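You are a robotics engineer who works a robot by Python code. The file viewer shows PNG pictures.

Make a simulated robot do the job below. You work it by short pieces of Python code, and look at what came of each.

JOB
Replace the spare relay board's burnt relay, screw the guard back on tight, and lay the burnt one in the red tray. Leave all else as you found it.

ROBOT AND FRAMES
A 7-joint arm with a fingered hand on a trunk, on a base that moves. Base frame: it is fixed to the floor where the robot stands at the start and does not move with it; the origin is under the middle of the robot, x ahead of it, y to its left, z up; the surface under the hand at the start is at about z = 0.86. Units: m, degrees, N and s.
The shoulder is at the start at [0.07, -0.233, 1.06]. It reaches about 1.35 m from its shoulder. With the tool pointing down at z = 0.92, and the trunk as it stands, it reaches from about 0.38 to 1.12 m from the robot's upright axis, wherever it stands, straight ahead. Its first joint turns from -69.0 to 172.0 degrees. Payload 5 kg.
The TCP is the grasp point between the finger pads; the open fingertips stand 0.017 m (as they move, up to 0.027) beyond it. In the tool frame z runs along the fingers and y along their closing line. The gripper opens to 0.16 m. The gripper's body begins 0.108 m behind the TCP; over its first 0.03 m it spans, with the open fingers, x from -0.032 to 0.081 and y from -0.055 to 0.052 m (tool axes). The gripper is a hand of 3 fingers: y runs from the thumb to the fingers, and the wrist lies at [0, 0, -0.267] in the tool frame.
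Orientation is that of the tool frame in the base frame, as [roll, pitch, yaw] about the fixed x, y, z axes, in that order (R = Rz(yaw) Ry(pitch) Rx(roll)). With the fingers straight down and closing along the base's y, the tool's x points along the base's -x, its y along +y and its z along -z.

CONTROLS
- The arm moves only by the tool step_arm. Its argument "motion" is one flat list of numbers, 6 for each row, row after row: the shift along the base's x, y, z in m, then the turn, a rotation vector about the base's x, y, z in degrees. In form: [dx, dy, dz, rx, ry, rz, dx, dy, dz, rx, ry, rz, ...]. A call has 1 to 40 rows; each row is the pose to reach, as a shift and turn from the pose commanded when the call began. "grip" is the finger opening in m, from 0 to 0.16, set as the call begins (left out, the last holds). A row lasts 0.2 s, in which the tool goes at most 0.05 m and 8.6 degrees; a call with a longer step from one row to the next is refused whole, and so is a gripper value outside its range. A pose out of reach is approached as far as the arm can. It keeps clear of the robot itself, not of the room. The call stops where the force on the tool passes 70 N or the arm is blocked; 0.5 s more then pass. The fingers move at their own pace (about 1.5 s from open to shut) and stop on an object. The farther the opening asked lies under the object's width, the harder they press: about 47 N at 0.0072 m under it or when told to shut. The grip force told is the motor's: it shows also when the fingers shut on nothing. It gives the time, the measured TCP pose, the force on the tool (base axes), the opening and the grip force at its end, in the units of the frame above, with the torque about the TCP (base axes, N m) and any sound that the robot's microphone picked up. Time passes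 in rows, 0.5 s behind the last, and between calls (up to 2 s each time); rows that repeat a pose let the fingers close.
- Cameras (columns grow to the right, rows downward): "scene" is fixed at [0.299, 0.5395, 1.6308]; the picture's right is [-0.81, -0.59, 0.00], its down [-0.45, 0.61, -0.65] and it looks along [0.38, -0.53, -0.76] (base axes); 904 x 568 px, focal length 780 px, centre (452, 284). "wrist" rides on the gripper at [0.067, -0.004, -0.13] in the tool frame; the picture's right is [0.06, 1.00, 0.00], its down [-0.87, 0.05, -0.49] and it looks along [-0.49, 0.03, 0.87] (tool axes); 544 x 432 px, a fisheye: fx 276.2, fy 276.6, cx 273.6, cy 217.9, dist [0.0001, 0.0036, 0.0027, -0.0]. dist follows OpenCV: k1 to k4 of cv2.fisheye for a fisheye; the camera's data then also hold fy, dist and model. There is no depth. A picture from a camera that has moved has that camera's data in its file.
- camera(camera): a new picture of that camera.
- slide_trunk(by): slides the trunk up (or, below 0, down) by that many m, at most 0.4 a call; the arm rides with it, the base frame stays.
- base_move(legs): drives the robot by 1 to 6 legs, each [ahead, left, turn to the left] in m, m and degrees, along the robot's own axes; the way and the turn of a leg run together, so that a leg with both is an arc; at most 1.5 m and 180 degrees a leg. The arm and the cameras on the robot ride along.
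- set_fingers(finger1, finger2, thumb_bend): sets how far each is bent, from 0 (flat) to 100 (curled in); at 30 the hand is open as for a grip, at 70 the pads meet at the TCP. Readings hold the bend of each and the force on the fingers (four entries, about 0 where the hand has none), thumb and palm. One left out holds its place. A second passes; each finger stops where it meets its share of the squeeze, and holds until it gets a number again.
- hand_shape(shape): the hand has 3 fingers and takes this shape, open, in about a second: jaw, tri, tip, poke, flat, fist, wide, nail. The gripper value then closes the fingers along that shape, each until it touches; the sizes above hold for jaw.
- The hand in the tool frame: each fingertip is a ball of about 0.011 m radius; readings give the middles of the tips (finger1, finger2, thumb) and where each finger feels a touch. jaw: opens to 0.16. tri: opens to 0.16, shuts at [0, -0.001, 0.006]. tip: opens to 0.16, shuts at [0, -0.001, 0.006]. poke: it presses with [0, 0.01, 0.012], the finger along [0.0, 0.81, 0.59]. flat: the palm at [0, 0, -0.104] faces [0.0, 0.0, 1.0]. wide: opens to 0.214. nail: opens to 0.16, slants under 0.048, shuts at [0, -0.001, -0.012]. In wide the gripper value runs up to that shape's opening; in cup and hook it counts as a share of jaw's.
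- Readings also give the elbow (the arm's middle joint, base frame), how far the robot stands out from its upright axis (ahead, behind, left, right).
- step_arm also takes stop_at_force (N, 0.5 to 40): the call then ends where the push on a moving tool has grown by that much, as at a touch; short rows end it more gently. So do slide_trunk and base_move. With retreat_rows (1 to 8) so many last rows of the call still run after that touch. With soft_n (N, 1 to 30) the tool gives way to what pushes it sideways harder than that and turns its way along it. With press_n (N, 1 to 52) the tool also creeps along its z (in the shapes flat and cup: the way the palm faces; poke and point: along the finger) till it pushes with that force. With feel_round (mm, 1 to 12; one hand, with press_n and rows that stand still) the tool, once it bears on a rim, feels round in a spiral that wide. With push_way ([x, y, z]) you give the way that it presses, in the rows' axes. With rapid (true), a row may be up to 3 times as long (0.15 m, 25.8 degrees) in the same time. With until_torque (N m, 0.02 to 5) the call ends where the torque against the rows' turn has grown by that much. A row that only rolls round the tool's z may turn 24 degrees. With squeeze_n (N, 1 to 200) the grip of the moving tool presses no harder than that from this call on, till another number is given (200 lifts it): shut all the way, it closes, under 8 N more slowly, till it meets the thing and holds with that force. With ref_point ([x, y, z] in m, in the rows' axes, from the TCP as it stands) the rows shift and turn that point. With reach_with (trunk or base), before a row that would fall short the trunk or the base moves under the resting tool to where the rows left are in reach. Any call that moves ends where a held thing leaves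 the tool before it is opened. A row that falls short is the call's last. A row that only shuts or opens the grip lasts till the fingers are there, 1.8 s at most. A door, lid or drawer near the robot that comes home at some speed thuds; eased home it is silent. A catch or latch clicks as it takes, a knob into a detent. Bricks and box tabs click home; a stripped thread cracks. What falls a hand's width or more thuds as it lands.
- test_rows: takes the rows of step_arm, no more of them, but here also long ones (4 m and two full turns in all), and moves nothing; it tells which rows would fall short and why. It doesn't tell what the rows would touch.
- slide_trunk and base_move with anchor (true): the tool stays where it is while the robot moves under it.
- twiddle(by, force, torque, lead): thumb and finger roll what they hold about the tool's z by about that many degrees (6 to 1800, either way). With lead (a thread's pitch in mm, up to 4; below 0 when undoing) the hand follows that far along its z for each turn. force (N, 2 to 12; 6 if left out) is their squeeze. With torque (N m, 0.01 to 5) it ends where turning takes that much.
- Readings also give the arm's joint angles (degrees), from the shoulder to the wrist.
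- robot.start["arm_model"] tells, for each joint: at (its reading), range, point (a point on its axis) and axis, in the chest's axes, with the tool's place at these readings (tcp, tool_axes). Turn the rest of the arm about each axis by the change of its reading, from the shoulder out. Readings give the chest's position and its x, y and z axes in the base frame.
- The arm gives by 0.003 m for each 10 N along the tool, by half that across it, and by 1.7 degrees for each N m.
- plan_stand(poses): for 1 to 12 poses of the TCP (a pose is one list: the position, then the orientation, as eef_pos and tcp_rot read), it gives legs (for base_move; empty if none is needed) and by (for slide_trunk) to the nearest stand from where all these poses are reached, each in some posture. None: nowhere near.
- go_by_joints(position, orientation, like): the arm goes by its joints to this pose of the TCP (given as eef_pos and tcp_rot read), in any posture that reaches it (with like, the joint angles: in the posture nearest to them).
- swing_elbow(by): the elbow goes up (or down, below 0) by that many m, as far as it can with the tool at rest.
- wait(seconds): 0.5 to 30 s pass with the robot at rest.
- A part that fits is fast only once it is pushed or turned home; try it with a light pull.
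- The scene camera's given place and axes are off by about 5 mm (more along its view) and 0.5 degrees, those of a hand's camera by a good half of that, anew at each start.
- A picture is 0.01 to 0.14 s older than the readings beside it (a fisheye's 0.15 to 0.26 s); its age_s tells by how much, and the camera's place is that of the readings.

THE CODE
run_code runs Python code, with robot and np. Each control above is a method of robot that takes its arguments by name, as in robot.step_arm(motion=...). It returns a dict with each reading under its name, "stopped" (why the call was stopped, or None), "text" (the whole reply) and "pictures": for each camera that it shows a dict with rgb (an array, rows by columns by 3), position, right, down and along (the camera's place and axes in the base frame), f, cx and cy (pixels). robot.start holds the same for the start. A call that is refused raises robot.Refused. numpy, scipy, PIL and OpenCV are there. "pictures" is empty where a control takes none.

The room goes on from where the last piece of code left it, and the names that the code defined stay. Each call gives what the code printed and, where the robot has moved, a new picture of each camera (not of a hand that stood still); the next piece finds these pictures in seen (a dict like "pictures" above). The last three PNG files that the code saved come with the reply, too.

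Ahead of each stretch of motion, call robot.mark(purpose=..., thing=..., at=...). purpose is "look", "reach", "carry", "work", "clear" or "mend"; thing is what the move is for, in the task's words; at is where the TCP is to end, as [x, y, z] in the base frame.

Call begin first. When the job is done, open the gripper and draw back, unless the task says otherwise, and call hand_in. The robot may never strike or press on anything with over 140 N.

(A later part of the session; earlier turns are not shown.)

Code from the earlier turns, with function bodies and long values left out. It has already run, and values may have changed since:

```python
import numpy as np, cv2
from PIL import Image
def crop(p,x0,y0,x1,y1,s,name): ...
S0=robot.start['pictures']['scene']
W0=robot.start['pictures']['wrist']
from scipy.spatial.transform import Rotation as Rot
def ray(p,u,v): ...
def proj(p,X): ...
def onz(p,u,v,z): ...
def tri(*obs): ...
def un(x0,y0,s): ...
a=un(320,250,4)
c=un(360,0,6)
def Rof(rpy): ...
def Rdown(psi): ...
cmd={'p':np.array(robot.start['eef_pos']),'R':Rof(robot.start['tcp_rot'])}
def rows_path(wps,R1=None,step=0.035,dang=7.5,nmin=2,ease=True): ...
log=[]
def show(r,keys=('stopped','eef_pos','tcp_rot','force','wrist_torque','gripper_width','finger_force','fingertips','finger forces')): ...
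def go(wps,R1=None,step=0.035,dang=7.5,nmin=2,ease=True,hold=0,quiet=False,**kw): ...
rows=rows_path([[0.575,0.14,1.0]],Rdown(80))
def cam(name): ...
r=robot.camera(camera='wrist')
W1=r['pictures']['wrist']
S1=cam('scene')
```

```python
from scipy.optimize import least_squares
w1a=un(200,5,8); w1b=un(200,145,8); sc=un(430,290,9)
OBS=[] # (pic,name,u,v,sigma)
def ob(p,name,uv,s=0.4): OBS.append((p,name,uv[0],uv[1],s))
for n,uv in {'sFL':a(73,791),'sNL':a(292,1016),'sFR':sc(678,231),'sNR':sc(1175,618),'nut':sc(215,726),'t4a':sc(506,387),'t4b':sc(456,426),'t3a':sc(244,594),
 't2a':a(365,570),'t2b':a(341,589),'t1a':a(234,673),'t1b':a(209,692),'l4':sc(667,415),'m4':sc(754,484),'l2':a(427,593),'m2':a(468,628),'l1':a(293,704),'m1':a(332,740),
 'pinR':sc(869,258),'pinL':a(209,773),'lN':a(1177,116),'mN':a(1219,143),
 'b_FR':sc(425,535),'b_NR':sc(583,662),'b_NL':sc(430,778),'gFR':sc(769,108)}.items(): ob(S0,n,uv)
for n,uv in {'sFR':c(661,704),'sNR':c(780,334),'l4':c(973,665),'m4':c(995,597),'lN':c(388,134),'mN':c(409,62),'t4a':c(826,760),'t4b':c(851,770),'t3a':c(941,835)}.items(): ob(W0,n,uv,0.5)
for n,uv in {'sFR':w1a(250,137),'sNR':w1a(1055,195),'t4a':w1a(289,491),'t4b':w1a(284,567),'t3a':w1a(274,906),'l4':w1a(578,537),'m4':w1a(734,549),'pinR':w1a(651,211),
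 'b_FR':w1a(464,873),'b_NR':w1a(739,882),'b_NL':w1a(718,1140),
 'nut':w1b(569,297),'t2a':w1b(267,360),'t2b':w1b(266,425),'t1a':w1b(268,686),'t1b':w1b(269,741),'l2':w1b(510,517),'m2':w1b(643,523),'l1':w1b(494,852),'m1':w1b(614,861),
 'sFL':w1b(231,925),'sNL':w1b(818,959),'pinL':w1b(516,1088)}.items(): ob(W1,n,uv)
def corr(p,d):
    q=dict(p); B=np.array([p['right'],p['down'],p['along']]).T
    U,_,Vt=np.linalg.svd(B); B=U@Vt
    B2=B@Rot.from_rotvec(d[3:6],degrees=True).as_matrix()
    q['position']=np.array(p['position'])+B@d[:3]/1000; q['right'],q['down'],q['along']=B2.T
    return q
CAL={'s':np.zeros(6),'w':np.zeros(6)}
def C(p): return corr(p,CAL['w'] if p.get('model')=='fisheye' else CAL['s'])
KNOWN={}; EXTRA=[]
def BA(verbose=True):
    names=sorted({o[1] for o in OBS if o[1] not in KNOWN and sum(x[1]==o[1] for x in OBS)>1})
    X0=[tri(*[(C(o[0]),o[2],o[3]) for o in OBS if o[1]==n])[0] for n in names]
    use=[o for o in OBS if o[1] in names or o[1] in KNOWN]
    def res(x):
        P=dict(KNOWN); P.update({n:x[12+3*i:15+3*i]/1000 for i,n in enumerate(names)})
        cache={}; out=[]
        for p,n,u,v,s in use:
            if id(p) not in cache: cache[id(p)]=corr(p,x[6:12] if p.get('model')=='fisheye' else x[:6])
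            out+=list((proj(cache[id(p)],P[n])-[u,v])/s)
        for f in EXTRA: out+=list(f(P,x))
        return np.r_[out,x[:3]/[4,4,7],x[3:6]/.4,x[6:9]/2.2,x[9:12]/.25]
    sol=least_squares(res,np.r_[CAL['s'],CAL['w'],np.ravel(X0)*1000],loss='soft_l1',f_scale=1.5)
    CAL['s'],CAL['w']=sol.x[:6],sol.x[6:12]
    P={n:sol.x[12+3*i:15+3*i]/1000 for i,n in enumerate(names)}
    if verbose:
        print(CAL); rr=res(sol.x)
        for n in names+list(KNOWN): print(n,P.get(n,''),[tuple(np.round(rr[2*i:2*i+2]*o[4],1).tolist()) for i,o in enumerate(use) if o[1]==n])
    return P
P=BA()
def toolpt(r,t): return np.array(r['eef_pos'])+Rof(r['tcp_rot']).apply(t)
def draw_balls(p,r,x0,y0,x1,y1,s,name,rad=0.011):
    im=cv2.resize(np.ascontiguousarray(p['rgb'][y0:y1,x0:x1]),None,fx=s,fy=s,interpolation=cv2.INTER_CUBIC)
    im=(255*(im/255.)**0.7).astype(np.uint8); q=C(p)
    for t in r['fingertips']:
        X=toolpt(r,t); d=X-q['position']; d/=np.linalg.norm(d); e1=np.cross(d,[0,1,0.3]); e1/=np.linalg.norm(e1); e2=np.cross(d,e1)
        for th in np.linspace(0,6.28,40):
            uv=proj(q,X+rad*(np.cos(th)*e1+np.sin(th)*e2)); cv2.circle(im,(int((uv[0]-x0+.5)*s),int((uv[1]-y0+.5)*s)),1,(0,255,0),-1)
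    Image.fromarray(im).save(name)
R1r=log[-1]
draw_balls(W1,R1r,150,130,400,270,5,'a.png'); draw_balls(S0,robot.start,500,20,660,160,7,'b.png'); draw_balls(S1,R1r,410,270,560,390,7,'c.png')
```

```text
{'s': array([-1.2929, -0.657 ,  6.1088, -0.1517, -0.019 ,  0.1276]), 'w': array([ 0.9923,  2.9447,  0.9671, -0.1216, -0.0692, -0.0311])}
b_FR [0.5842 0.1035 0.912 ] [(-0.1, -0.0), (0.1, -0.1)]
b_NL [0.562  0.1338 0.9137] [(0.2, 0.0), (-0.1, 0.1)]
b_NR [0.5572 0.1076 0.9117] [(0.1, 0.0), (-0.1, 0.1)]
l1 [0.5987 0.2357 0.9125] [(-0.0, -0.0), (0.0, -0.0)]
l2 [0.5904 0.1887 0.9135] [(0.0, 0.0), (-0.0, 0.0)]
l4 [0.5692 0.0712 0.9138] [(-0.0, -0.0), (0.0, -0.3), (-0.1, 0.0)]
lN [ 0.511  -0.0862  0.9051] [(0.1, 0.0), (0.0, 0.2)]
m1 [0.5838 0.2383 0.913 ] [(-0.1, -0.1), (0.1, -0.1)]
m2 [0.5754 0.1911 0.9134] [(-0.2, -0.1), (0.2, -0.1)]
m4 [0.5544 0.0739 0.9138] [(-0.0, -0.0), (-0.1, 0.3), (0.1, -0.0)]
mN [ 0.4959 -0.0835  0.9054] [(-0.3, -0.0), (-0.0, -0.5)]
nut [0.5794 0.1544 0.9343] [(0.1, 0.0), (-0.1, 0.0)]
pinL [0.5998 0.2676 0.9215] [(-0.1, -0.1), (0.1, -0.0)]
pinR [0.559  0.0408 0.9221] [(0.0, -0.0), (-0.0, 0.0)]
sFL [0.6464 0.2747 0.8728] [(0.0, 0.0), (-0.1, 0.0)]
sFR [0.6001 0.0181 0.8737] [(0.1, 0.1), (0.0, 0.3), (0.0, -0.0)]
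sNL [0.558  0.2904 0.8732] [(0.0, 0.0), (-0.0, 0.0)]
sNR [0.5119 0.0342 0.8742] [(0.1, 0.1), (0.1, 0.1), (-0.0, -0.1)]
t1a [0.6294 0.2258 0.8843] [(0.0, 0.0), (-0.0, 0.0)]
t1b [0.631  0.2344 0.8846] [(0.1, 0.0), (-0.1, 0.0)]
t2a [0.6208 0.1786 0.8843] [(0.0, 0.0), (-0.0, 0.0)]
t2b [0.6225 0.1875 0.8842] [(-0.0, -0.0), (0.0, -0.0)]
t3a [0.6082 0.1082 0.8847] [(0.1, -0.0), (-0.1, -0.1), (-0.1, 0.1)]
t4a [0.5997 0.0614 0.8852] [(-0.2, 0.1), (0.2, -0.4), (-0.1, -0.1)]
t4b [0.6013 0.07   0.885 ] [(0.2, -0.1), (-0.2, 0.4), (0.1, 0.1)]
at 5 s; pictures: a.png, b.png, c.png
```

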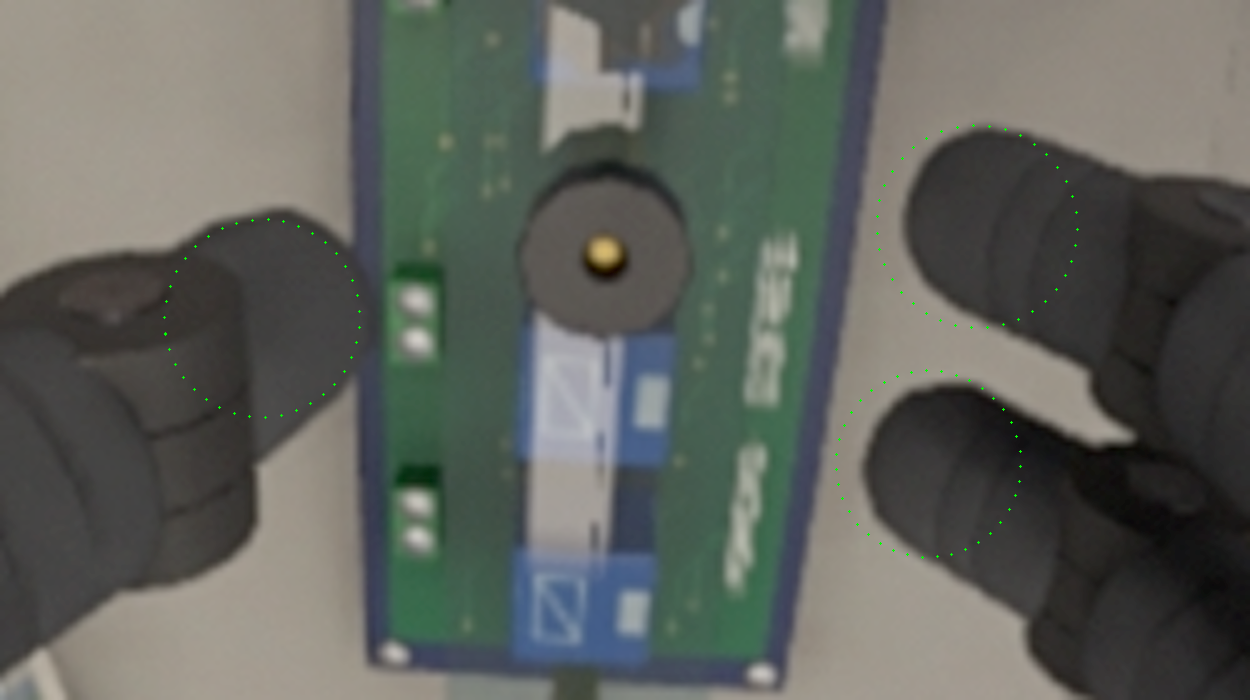

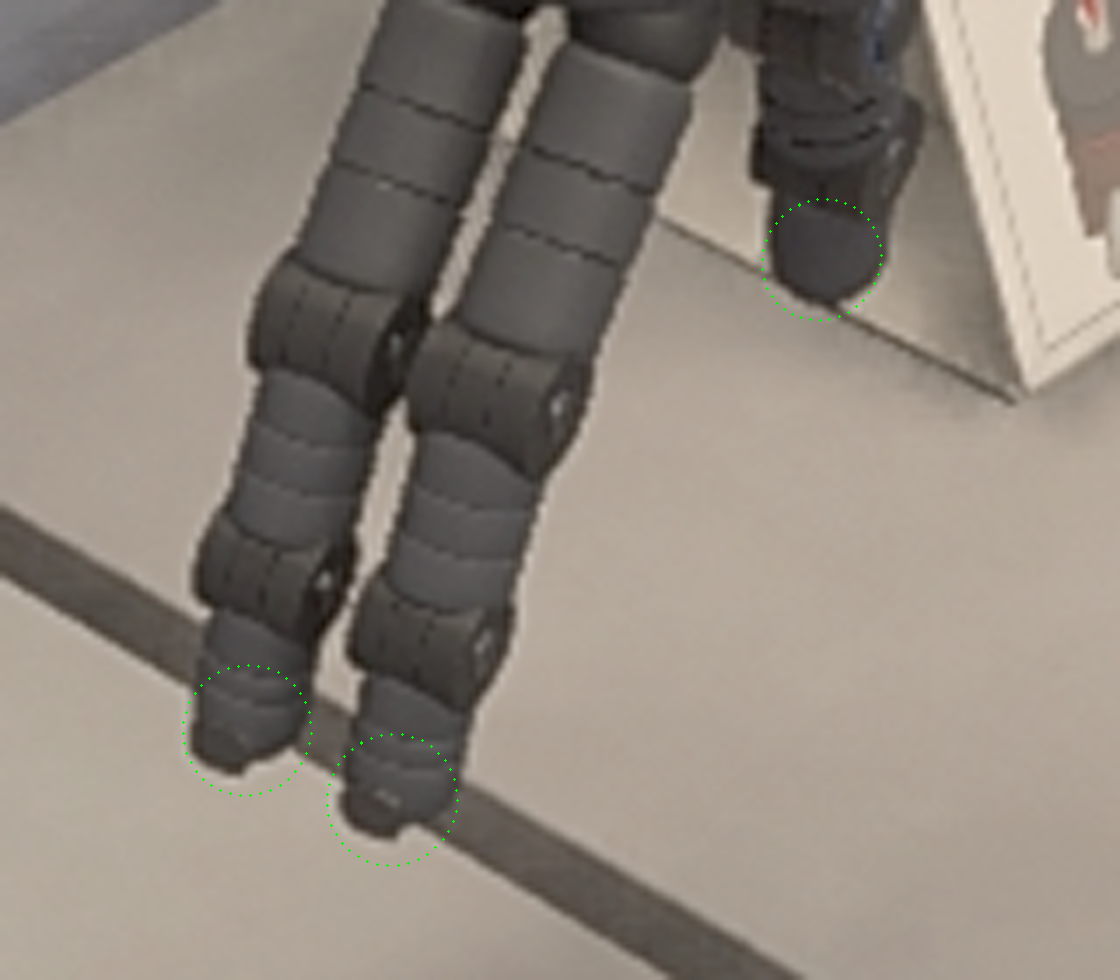

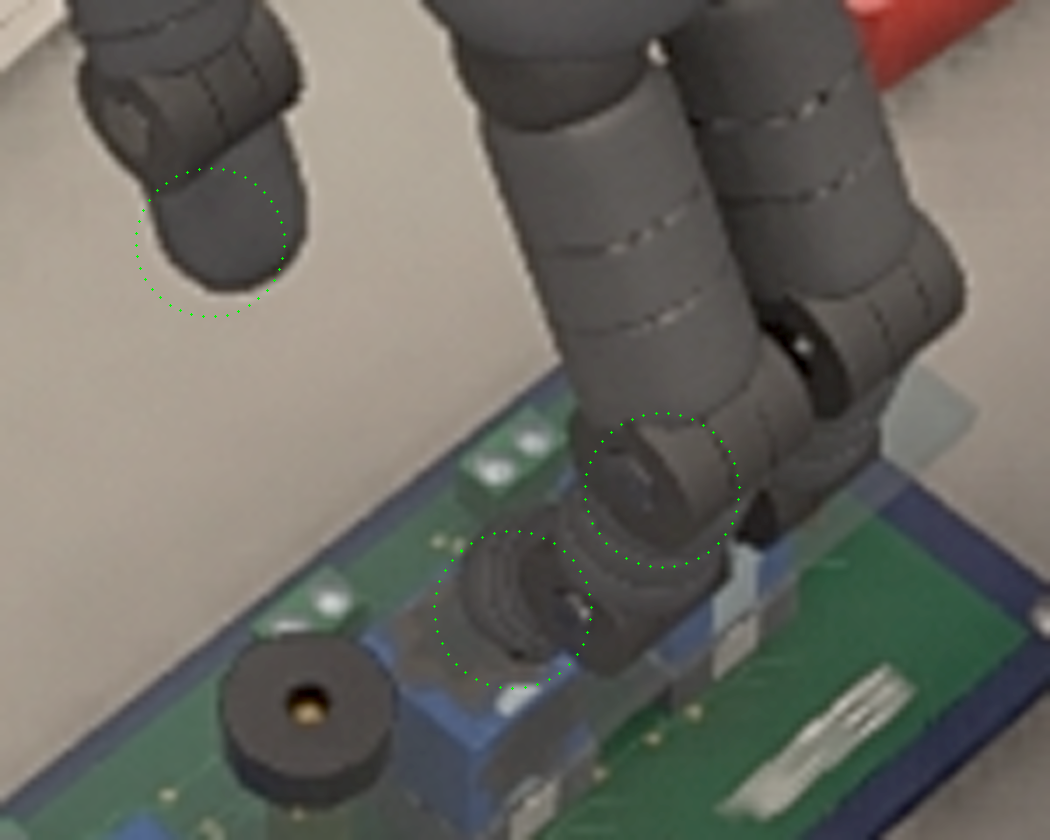

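```python
# fingertip observations for the calibration
fa=un(150,130,5); fc=un(410,270,7)
for i,uv in enumerate([fa(1006,227),fa(958,476),fa(280,306)]):
    KNOWN[f'tip{i}_1']=toolpt(R1r,R1r['fingertips'][i]); ob(W1,f'tip{i}_1',uv,2.0)
ob(S1,'tip2_1',fc(231,220),1.5)
P=BA(False); print(CAL,P['nut'],P['pinL'],P['pinR'])
cmd['p']=np.array(R1r['eef_pos'])
r=go([[P['nut'][0],P['nut'][1],0.962]],Rdown(80),grip=0.042,step=0.02)
R2r=r; W2=cam('wrist'); S2=cam('scene')
print(cmd['p'],W2['position'])
crop(W2,180,0,380,160,6,'a.png'); crop(W2,180,150,380,330,6,'b.png')
```

```text
{'s': array([-3.7304,  0.2173,  1.2047, -0.2728, -0.0549,  0.2864]), 'w': array([-1.0817,  2.4649,  4.318 , -0.2183, -0.1034,  0.0726])} [0.5818 0.1566 0.9291] [0.6027 0.2709 0.9164] [0.561  0.0418 0.9163]
clock: 6.1
eef_pos: [0.5812, 0.1549, 0.9603]
tcp_rot: [180.0, 0.0, -100.2]
force: [-0.3, -0.3, -0.9]
wrist_torque: [0.01, -0.01, 0.01]
gripper_width: 0.0413
finger_force: 0.1
shape: tip
bend: [60.0, 60.0, 60.0]
finger forces: [0.0, 0.1, 0.0, 0.0, 0.0, 0.0]
fingertips: [[0.0148, 0.0306, 0.0067], [-0.0148, 0.031, 0.0057], [-0.0005, -0.0314, 0.0053]]
joint angles: [135.4, 6.0, -109.4, 110.2, -60.1, 37.2, 26.5]
elbow: [0.4751, -0.2571, 1.45]
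joints allow a turn about the tool's z of: [150.0, -210.0]
trunk travel left (down, up): [-0.45, 0.49]
robot x, y, heading: [0.0018, -0.0042, -0.2]
stands out: [0.666, 0.28, 0.28, 0.346]
chest position: [0.004, -0.0007, 1.0586]
chest axes: [[1.0, -0.0001, -0.0039], [0.0001, 1.0, 0.0014], [0.0039, -0.0014, 1.0]]
[0.5818 0.1566 0.962 ] [0.5734 0.0889 1.0921]
at 6 s; pictures: scene, wrist, a.png, b.png
```

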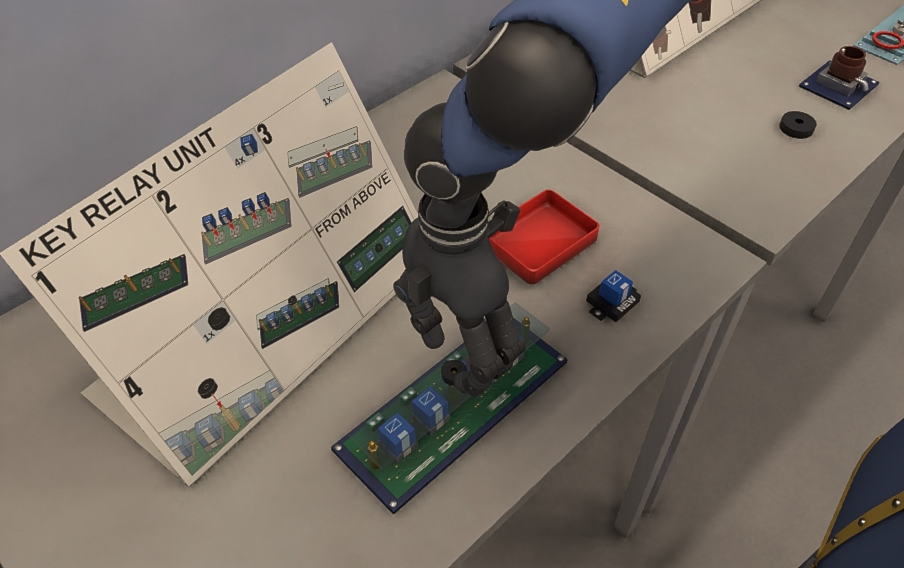

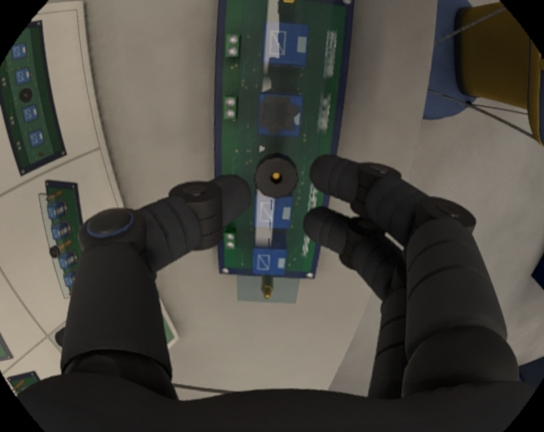

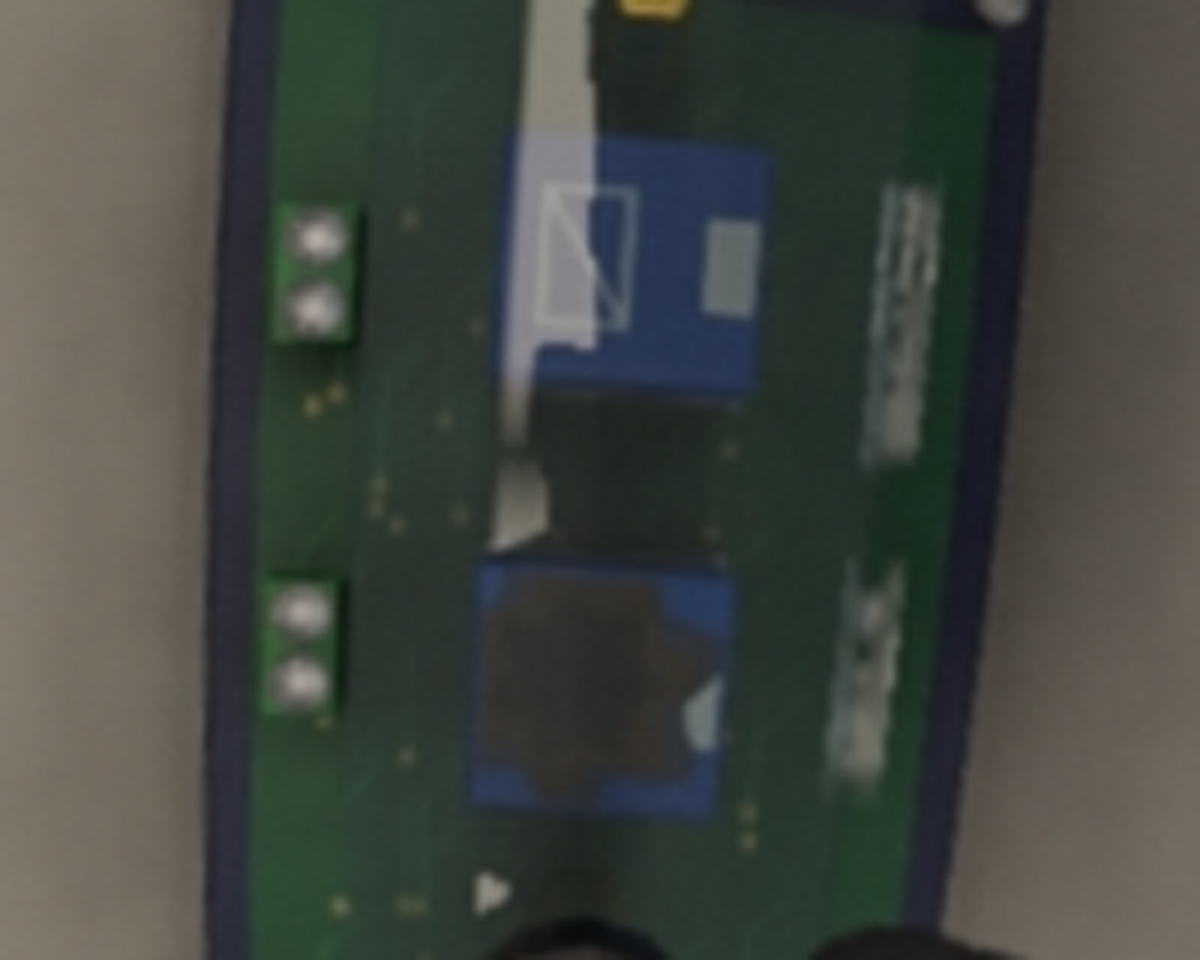

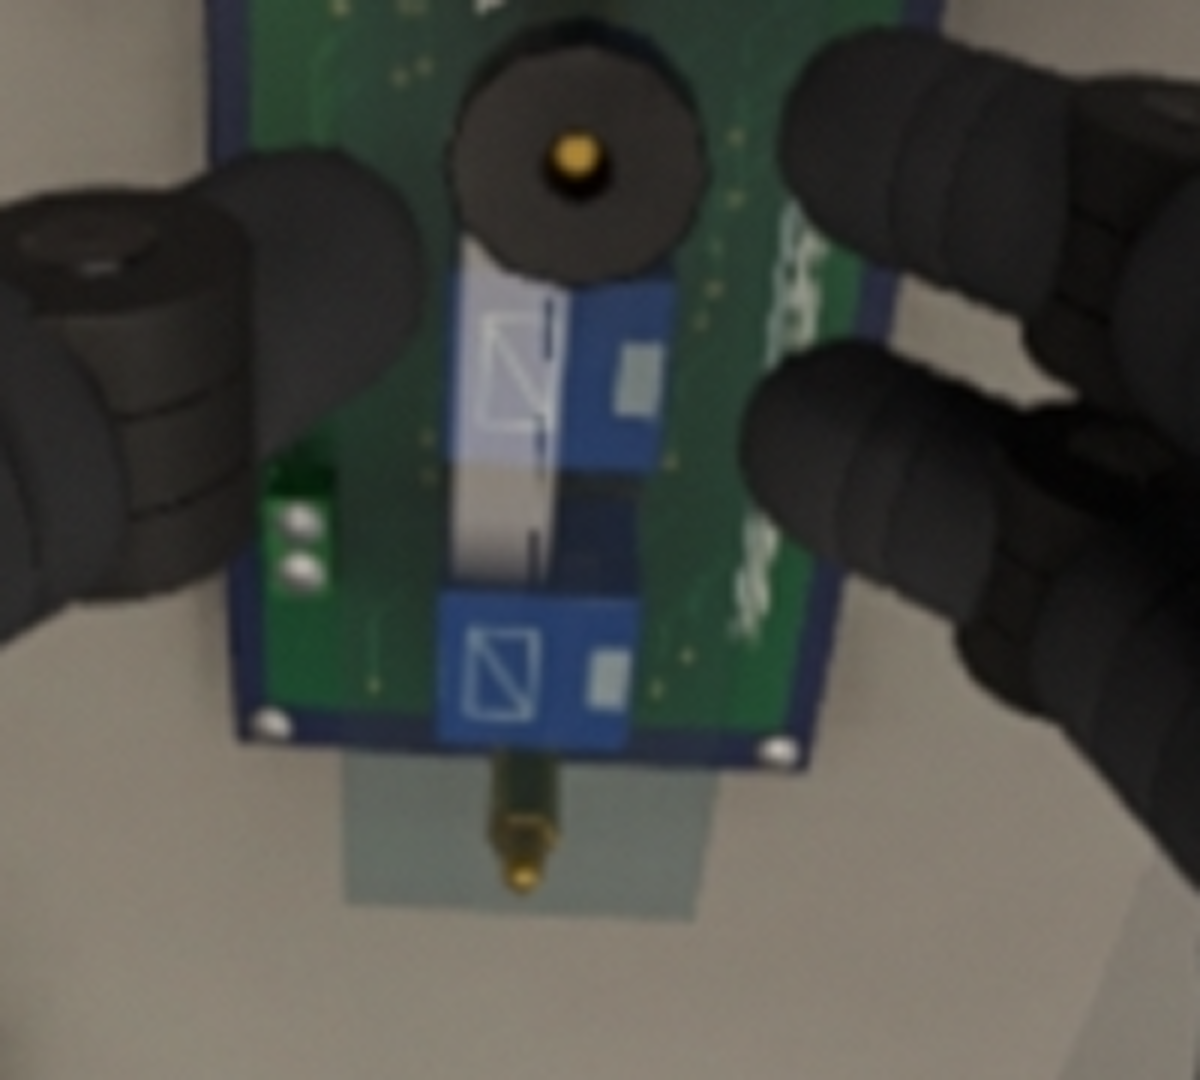

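```python
w2a=un(180,0,6); w2b=un(180,150,6)
for n,uv in {'t4a':w2a(319,239),'t4b':w2a(314,310),'t3a':w2a(303,612),'l4':w2a(586,257),'m4':w2a(731,268),
 'b_FR':w2a(480,562),'b_NR':w2a(735,573),'b_NL':w2a(715,819),
 'nut':w2b(579,166),'t1a':w2b(300,520),'t1b':w2b(302,570),'l2':w2b(521,372),'m2':w2b(639,380),'l1':w2b(502,673),'m1':w2b(609,680),
 'sFL':w2b(271,723),'sNL':w2b(778,750),'pinL':w2b(523,878)}.items(): ob(W2,n,uv)
for i,uv in enumerate([w2b(779+120,28+120),w2b(742+110,341+110),w2b(424-118,147+118)]):
    KNOWN[f'tip{i}_2']=toolpt(R2r,R2r['fingertips'][i]); ob(W2,f'tip{i}_2',uv,2.5)
PP={}
def C(p):
    d=CAL['w']+PP.get(id(p),0) if p.get('model')=='fisheye' else CAL['s']
    return corr(p,d)
def BA(verbose=True):
    names=sorted({o[1] for o in OBS if o[1] not in KNOWN and sum(x[1]==o[1] for x in OBS)>1})
    X0=[tri(*[(C(o[0]),o[2],o[3]) for o in OBS if o[1]==n])[0] for n in names]
    use=[o for o in OBS if o[1] in names or o[1] in KNOWN]
    wid=sorted({id(o[0]) for o in use if o[0].get('model')=='fisheye'}); k0=12+3*len(names)
    def res(x):
        P=dict(KNOWN); P.update({n:x[12+3*i:15+3*i]/1000 for i,n in enumerate(names)})
        cache={}; out=[]
        for p,n,u,v,s in use:
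            if id(p) not in cache:
                if p.get('model')=='fisheye': j=k0+6*wid.index(id(p)); d=x[6:12]+x[j:j+6]
                else: d=x[:6]
                cache[id(p)]=corr(p,d)
            out+=list((proj(cache[id(p)],P[n])-[u,v])/s)
        for f in EXTRA: out+=list(f(P,x))
        return np.r_[out,x[:3]/[4,4,7],x[3:6]/.4,x[6:9]/2.2,x[9:12]/.25,(x[k0:].reshape(-1,6)/[.4,.4,.4,.08,.08,.08]).ravel()]
    sol=least_squares(res,np.r_[CAL['s'],CAL['w'],np.ravel(X0)*1000,np.zeros(6*len(wid))],loss='soft_l1',f_scale=2)
    CAL['s'],CAL['w']=sol.x[:6],sol.x[6:12]
    for j,i in enumerate(wid): PP[i]=sol.x[k0+6*j:k0+6*j+6]
    P={n:sol.x[12+3*i:15+3*i]/1000 for i,n in enumerate(names)}
    if verbose:
        print(CAL); print(np.array(list(PP.values()))); rr=res(sol.x)
        for n in names+list(KNOWN): print(n,P.get(n,''),[tuple(np.round(rr[2*i:2*i+2]*o[4],1).tolist()) for i,o in enumerate(use) if o[1]==n])
    return P
EXTRA.append(lambda P,x:[(P[a_][2]-P[b_][2])/0.0003 for a_,b_ in [('sFL','sFR'),('sNL','sNR'),('sFL','sNL'),('l1','l4'),('m1','m4'),('l2','m2'),('pinL','pinR'),('t1a','t4a')]])
P=BA()
for z in (0.910,0.914,0.918):
    print(z,'gFL',onz(C(W2),*w2b(346,902),z),onz(C(W1),*w1b(314,1117),z),'gNL',onz(C(W2),*w2b(694,921),z),onz(C(W1),*w1b(716,1142),z),'S gFR',onz(C(S0),*sc(769,108),z),'gNR',onz(C(S0),*sc(1080,345),z))
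print('nut dia',np.linalg.norm(onz(C(W2),*w2b(452,166),P['nut'][2])-onz(C(W2),*w2b(707,166),P['nut'][2])))
print('hole dia',np.linalg.norm(onz(C(W2),*w2b(546,166),P['nut'][2])-onz(C(W2),*w2b(612,166),P['nut'][2])))
```

```text
{'s': array([-2.4806,  0.2929,  3.2855, -0.2155, -0.0699,  0.3658]), 'w': array([-1.0425,  2.3419,  3.2557, -0.219 , -0.163 ,  0.007 ])}
[[-0.1979  0.2896 -0.2448 -0.039   0.0111 -0.055 ]
 [ 0.252  -0.345   0.2108  0.0536  0.0149  0.0356]
 [-0.0822  0.114   0.118  -0.0342 -0.0433  0.0181]]
b_FR [0.5863 0.104  0.907 ] [(-0.1, -0.1), (0.2, -0.3), (-0.1, 0.2)]
b_NL [0.5639 0.135  0.9092] [(0.1, 0.0), (0.1, 0.4), (-0.1, -0.2)]
b_NR [0.5591 0.1082 0.9067] [(0.2, -0.0), (0.0, -0.1), (-0.1, 0.2)]
l1 [0.6012 0.2374 0.9083] [(-0.0, -0.2), (-0.0, 0.0), (0.1, 0.0)]
l2 [0.5926 0.1899 0.9088] [(0.2, 0.1), (0.2, -0.2), (-0.3, 0.3)]
l4 [0.5711 0.0717 0.9084] [(-0.1, 0.2), (-0.1, -0.3), (0.0, 0.2), (-0.1, -0.2)]
lN [ 0.512  -0.0869  0.8994] [(0.1, 0.0), (0.0, 0.2)]
m1 [0.5863 0.2401 0.9086] [(-0.2, -0.1), (0.0, -0.1), (0.1, 0.0)]
m2 [0.5777 0.1925 0.9088] [(-0.4, -0.1), (0.1, -0.1), (0.2, -0.0)]
m4 [0.5562 0.0743 0.9086] [(-0.1, 0.1), (-0.1, 0.4), (0.1, 0.0), (0.0, -0.1)]
mN [ 0.4967 -0.0841  0.8997] [(-0.3, -0.0), (-0.0, -0.4)]
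nut [0.5815 0.1553 0.9296] [(0.2, 0.0), (0.1, -0.3), (-0.2, 0.3)]
pinL [0.6024 0.2695 0.9172] [(-0.1, 0.0), (0.1, 0.0), (-0.0, -0.1)]
pinR [0.5608 0.0409 0.9172] [(-0.0, -0.2), (0.1, 0.1)]
sFL [0.6495 0.2766 0.8682] [(0.0, -0.0), (-0.2, 0.0), (0.2, 0.0)]
sFR [0.6023 0.0179 0.8682] [(0.1, -0.1), (0.0, 0.3), (0.1, 0.0)]
sNL [0.5605 0.2927 0.8683] [(0.1, 0.1), (-0.1, -0.1), (0.0, 0.1)]
sNR [0.5133 0.0343 0.8683] [(0.2, 0.1), (-0.0, 0.1), (-0.2, 0.0)]
t1a [0.6323 0.2273 0.8796] [(0.0, -0.0), (-0.2, -0.1), (0.1, 0.1)]
t1b [0.6338 0.2361 0.88  ] [(0.1, 0.0), (-0.1, 0.1), (0.1, -0.0)]
t2a [0.6234 0.1799 0.8795] [(0.0, 0.0), (-0.0, 0.0)]
t2b [0.6251 0.1888 0.8794] [(-0.0, -0.0), (0.0, -0.0)]
t3a [0.6107 0.1088 0.8794] [(0.1, 0.0), (-0.0, -0.0), (-0.1, 0.0), (0.0, 0.0)]
t4a [0.602  0.0616 0.8796] [(-0.2, 0.1), (0.1, -0.4), (-0.0, -0.1), (-0.0, -0.0)]
t4b [0.6037 0.0704 0.8796] [(0.0, -0.0), (-0.2, 0.5), (0.1, 0.3), (0.1, -0.2)]
tip0_1  [(-1.2, 0.7)]
tip1_1  [(-1.7, -1.1)]
tip2_1  [(-1.4, 3.6), (-1.1, 1.4)]
tip0_2  [(6.0, -2.7)]
tip1_2  [(6.7, -4.3)]
tip2_2  [(-11.6, -2.0)]
0.91 gFL [0.6321 0.28   0.91  ] [0.6322 0.279  0.91  ] gNL [0.5778 0.2901 0.91  ] [0.5775 0.2894 0.91  ] S gFR [0.5874 0.0225 0.91  ] gNR [0.5337 0.0323 0.91  ]
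0.914 gFL [0.6309 0.2759 0.914 ] [0.6311 0.2753 0.914 ] gNL [0.5778 0.2858 0.914 ] [0.5774 0.2855 0.914 ] S gFR [0.5858 0.0253 0.914 ] gNR [0.5324 0.0351 0.914 ]
0.918 gFL [0.6296 0.2717 0.918 ] [0.6299 0.2715 0.918 ] gNL [0.5777 0.2814 0.918 ] [0.5772 0.2816 0.918 ] S gFR [0.5842 0.0282 0.918 ] gNR [0.5311 0.0379 0.918 ]
nut dia 0.026570101011637016
hole dia 0.006865159461807937
at 6 s; pictures: none, as the robot has not moved
```

```python
r=robot.wait(seconds=0.5); print(r['text'])
W2b=cam('wrist')
draw_balls(W2b,r,150,130,400,270,5,'a.png'); draw_balls(W2,R2r,150,130,400,270,5,'b.png'); draw_balls(cam('scene'),r,400,290,550,410,7,'c.png')
```

```text
clock: 6.6
eef_pos: [0.5813, 0.155, 0.9603]
tcp_rot: [180.0, 0.1, -100.2]
force: [1.0, 0.0, 0.0]
mean force: [-0.02, -0.04, -0.06]
wrist_torque: [0.01, -0.02, 0.02]
gripper_width: 0.0424
finger_force: 0.2
shape: tip
bend: [60.0, 60.0, 59.0]
finger forces: [0.1, 0.0, 0.1, 0.0, 0.0, 0.1]
fingertips: [[0.0148, 0.0306, 0.0067], [-0.0148, 0.031, 0.0057], [0.0001, -0.0334, 0.005]]
joint angles: [135.4, 6.1, -109.4, 110.3, -60.1, 37.2, 26.5]
elbow: [0.4751, -0.2571, 1.45]
trunk travel left (down, up): [-0.45, 0.49]
robot x, y, heading: [0.0018, -0.0042, -0.2]
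stands out: [0.667, 0.28, 0.28, 0.347]
chest position: [0.004, -0.0007, 1.0586]
chest axes: [[1.0, 0.0001, -0.0039], [-0.0001, 1.0, 0.0014], [0.0039, -0.0014, 1.0]]
at 7 s; pictures: scene, wrist, a.png, b.png, c.png
```

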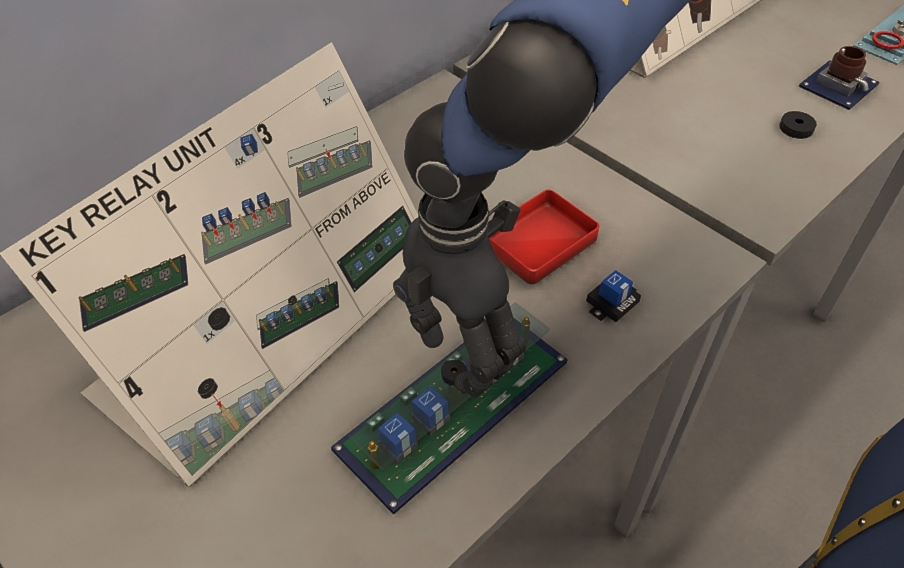

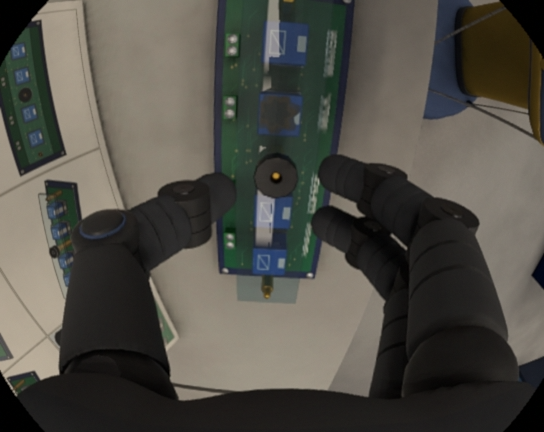

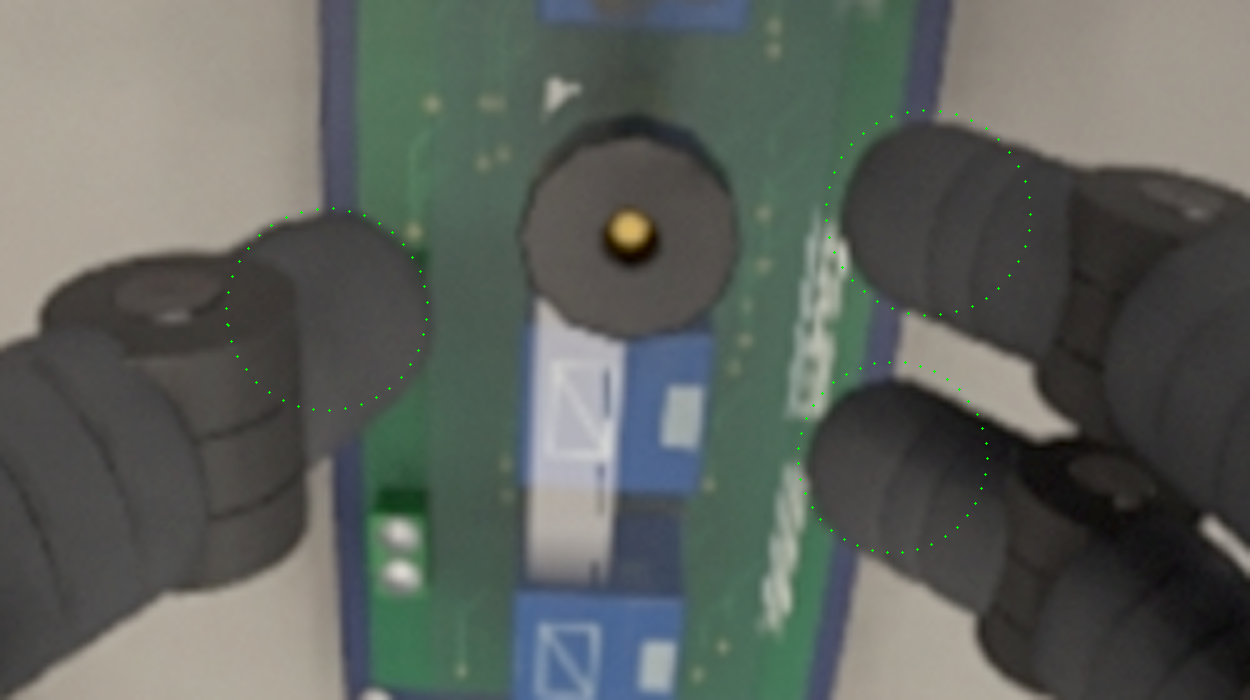

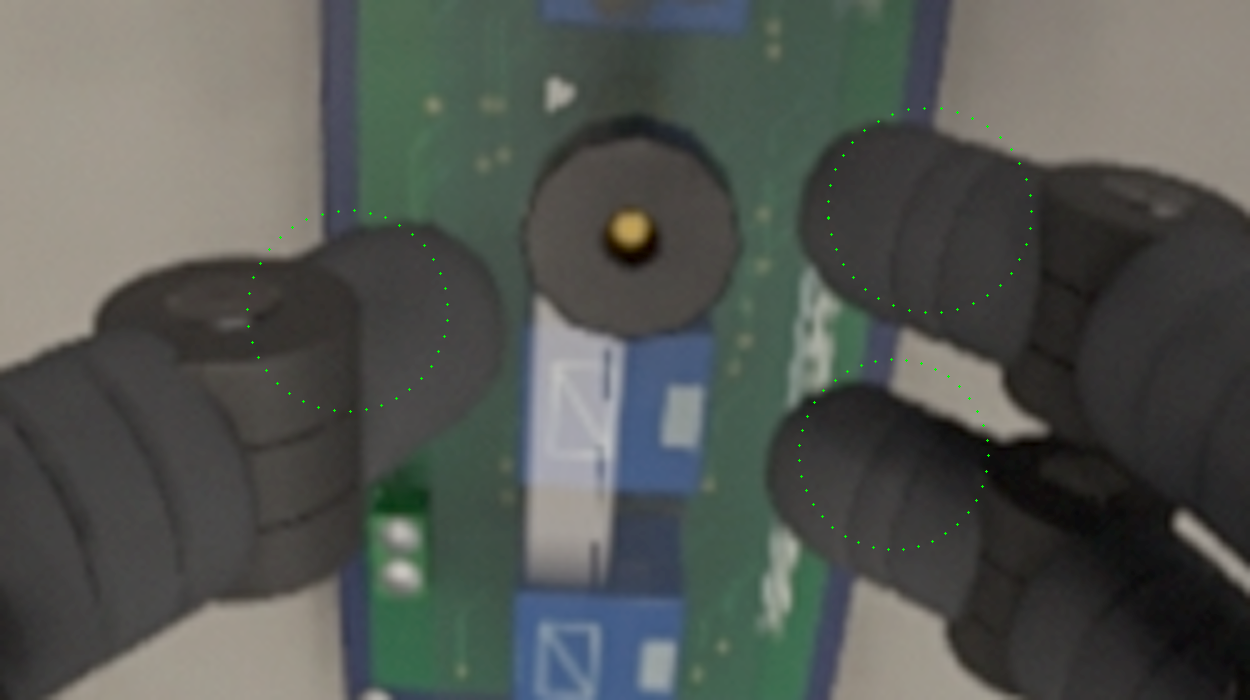

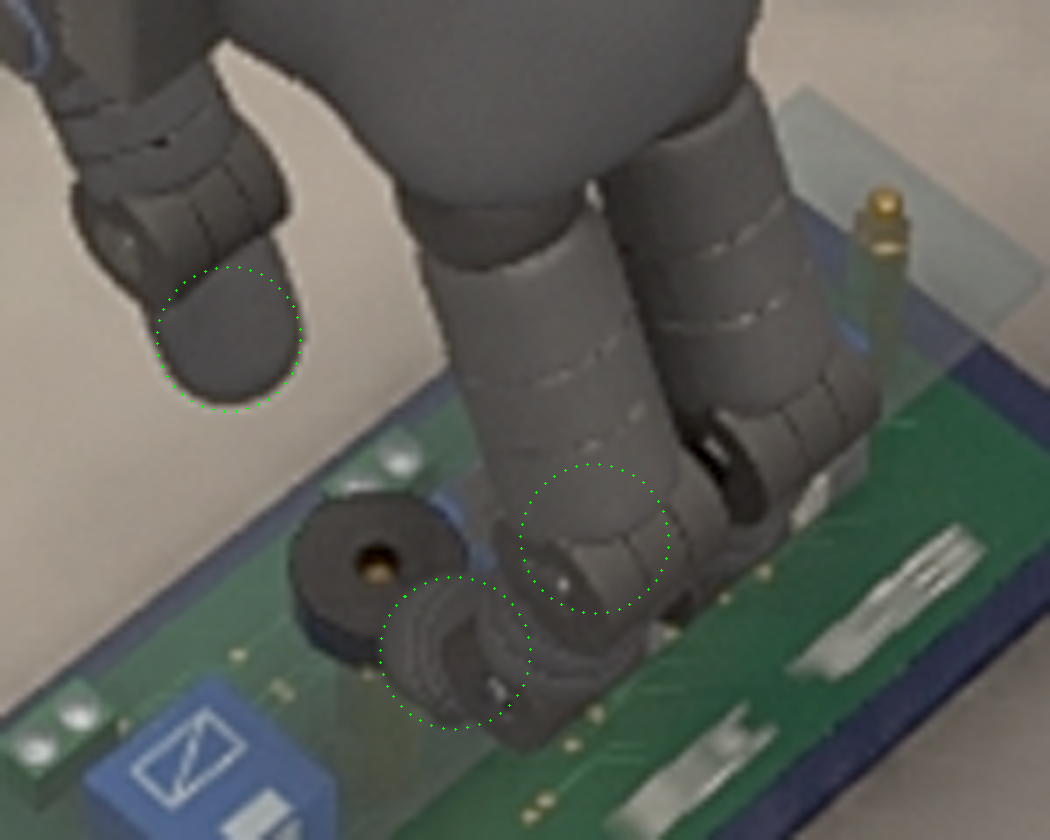

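```python
OBS[:]=[o for o in OBS if not o[1].endswith('_2')]
for k in [k for k in KNOWN if k.endswith('_2')]: del KNOWN[k]
R2b=r; S2b=cam('scene'); fc2=un(400,290,7)
for i,uv in enumerate([fa(843+96,123+96),fa(809+89,379+89),fa(432-101,211+101)]):
    KNOWN[f'tip{i}_2']=toolpt(R2b,R2b['fingertips'][i]); ob(W2b,f'tip{i}_2',uv,2.0)
ob(S2b,'tip2_2',fc2(228,331),1.0); ob(W2b,'nut',fa(630,238))
P=BA(False); print(CAL,P['nut'],P['pinL'],P['pinR'],P['sFL'])
NUT=P['nut'].copy()
def sync(r,k=1.0): cmd['p']=cmd['p']+k*(np.array(r['eef_pos'])-cmd['p'])
sync(R2b,0.7)
r=go([[NUT[0],NUT[1],NUT[2]+0.003]],step=0.01,stop_at_force=4)
R3r=r
```

```text
{'s': array([-2.671 ,  0.6002,  3.1932, -0.256 , -0.0932,  0.3919]), 'w': array([-1.3964,  2.2753,  4.6323, -0.1743, -0.1715,  0.025 ])} [0.582  0.1557 0.9281] [0.6029 0.27   0.9156] [0.5611 0.0412 0.9156] [0.6502 0.2771 0.8665]
clock: 8.2
eef_pos: [0.5835, 0.154, 0.9319]
tcp_rot: [180.0, 0.1, -100.2]
force: [0.6, 0.1, -0.3]
wrist_torque: [0.0, 0.03, 0.02]
gripper_width: 0.0424
finger_force: 0.0
shape: tip
bend: [60.0, 60.0, 59.0]
finger forces: [0.1, 0.0, 0.1, 0.0, 0.1, 0.0]
fingertips: [[0.0148, 0.0306, 0.0067], [-0.0148, 0.031, 0.0057], [0.0001, -0.0334, 0.005]]
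joint angles: [133.6, 5.6, -110.5, 111.3, -58.9, 34.6, 27.5]
elbow: [0.4842, -0.2515, 1.4396]
joints allow a turn about the tool's z of: [150.0, -210.0]
trunk travel left (down, up): [-0.45, 0.49]
robot x, y, heading: [0.0018, -0.0042, -0.2]
stands out: [0.667, 0.28, 0.28, 0.344]
chest position: [0.0041, -0.0007, 1.058]
chest axes: [[1.0, 0.0, -0.0041], [0.0, 1.0, 0.0014], [0.0041, -0.0014, 1.0]]
at 8 s; pictures: scene, wrist
```

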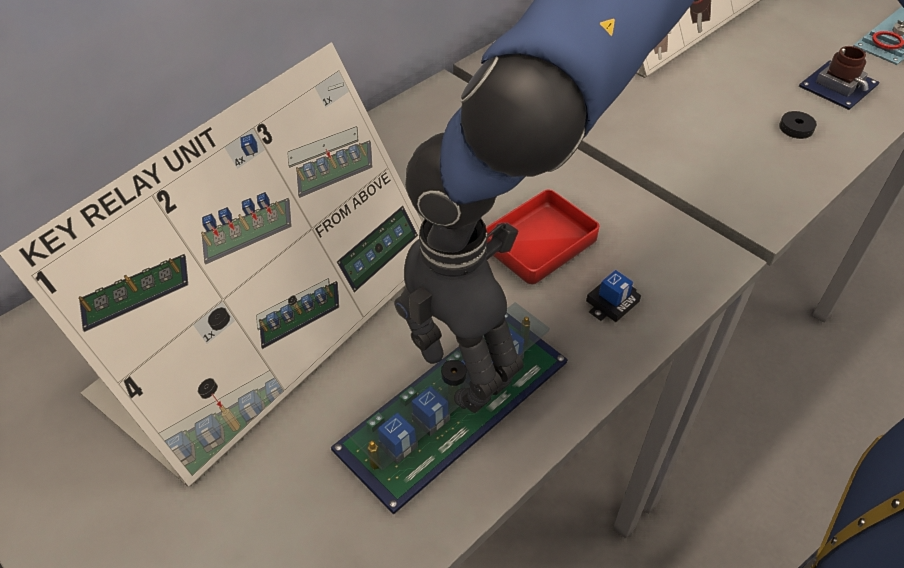

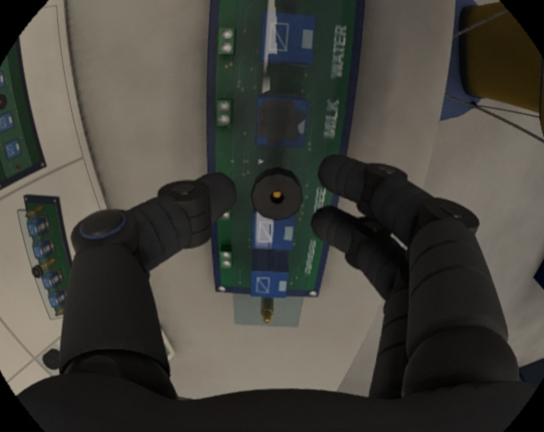

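```python
W3=cam('wrist'); S3=cam('scene')
def camB(p): return np.array([p['right'],p['down'],p['along']]).T
for p,rr in ((W0,robot.start),(W1,R1r),(W2,R2r),(W2b,R2b),(W3,R3r)):
    Rt=Rof(rr['tcp_rot']); print(Rt.inv().apply(p['position']-np.array(rr['eef_pos'])),(Rt.inv().as_matrix()@camB(p)).ravel(),p['position'])
print(cmd['p'])
draw_balls(W3,R3r,180,100,380,340,5,'a.png'); draw_balls(S3,R3r,400,300,550,420,7,'b.png'); crop(W3,190,0,380,170,6,'c.png')
```

```text
[ 0.066  -0.0059 -0.1309] [ 0.0638 -0.8689 -0.4908  0.998   0.0549  0.0326 -0.0013 -0.4918  0.8707] [ 0.589 -0.233  1.174]
[ 0.067  -0.0044 -0.1309] [ 0.0655 -0.8682 -0.492   0.9979  0.0582  0.0302  0.0024 -0.493   0.8701] [0.5678 0.0703 1.1336]
[ 0.0663 -0.004  -0.1318] [ 0.0634 -0.8688 -0.4912  0.998   0.0557  0.0304  0.001  -0.4922  0.8705] [0.5734 0.0889 1.0921]
[ 0.0662 -0.004  -0.1319] [ 0.0636 -0.8691 -0.4905  0.998   0.0558  0.0304  0.0009 -0.4915  0.871 ] [0.5735 0.0889 1.0921]
[ 0.065 -0.003 -0.13 ] [ 0.0626 -0.869  -0.4908  0.9981  0.0545  0.0308 -0.     -0.4917  0.8708] [0.5749 0.0893 1.0618]
[0.582  0.1557 0.9311]
at 8 s; pictures: a.png, b.png, c.png
```

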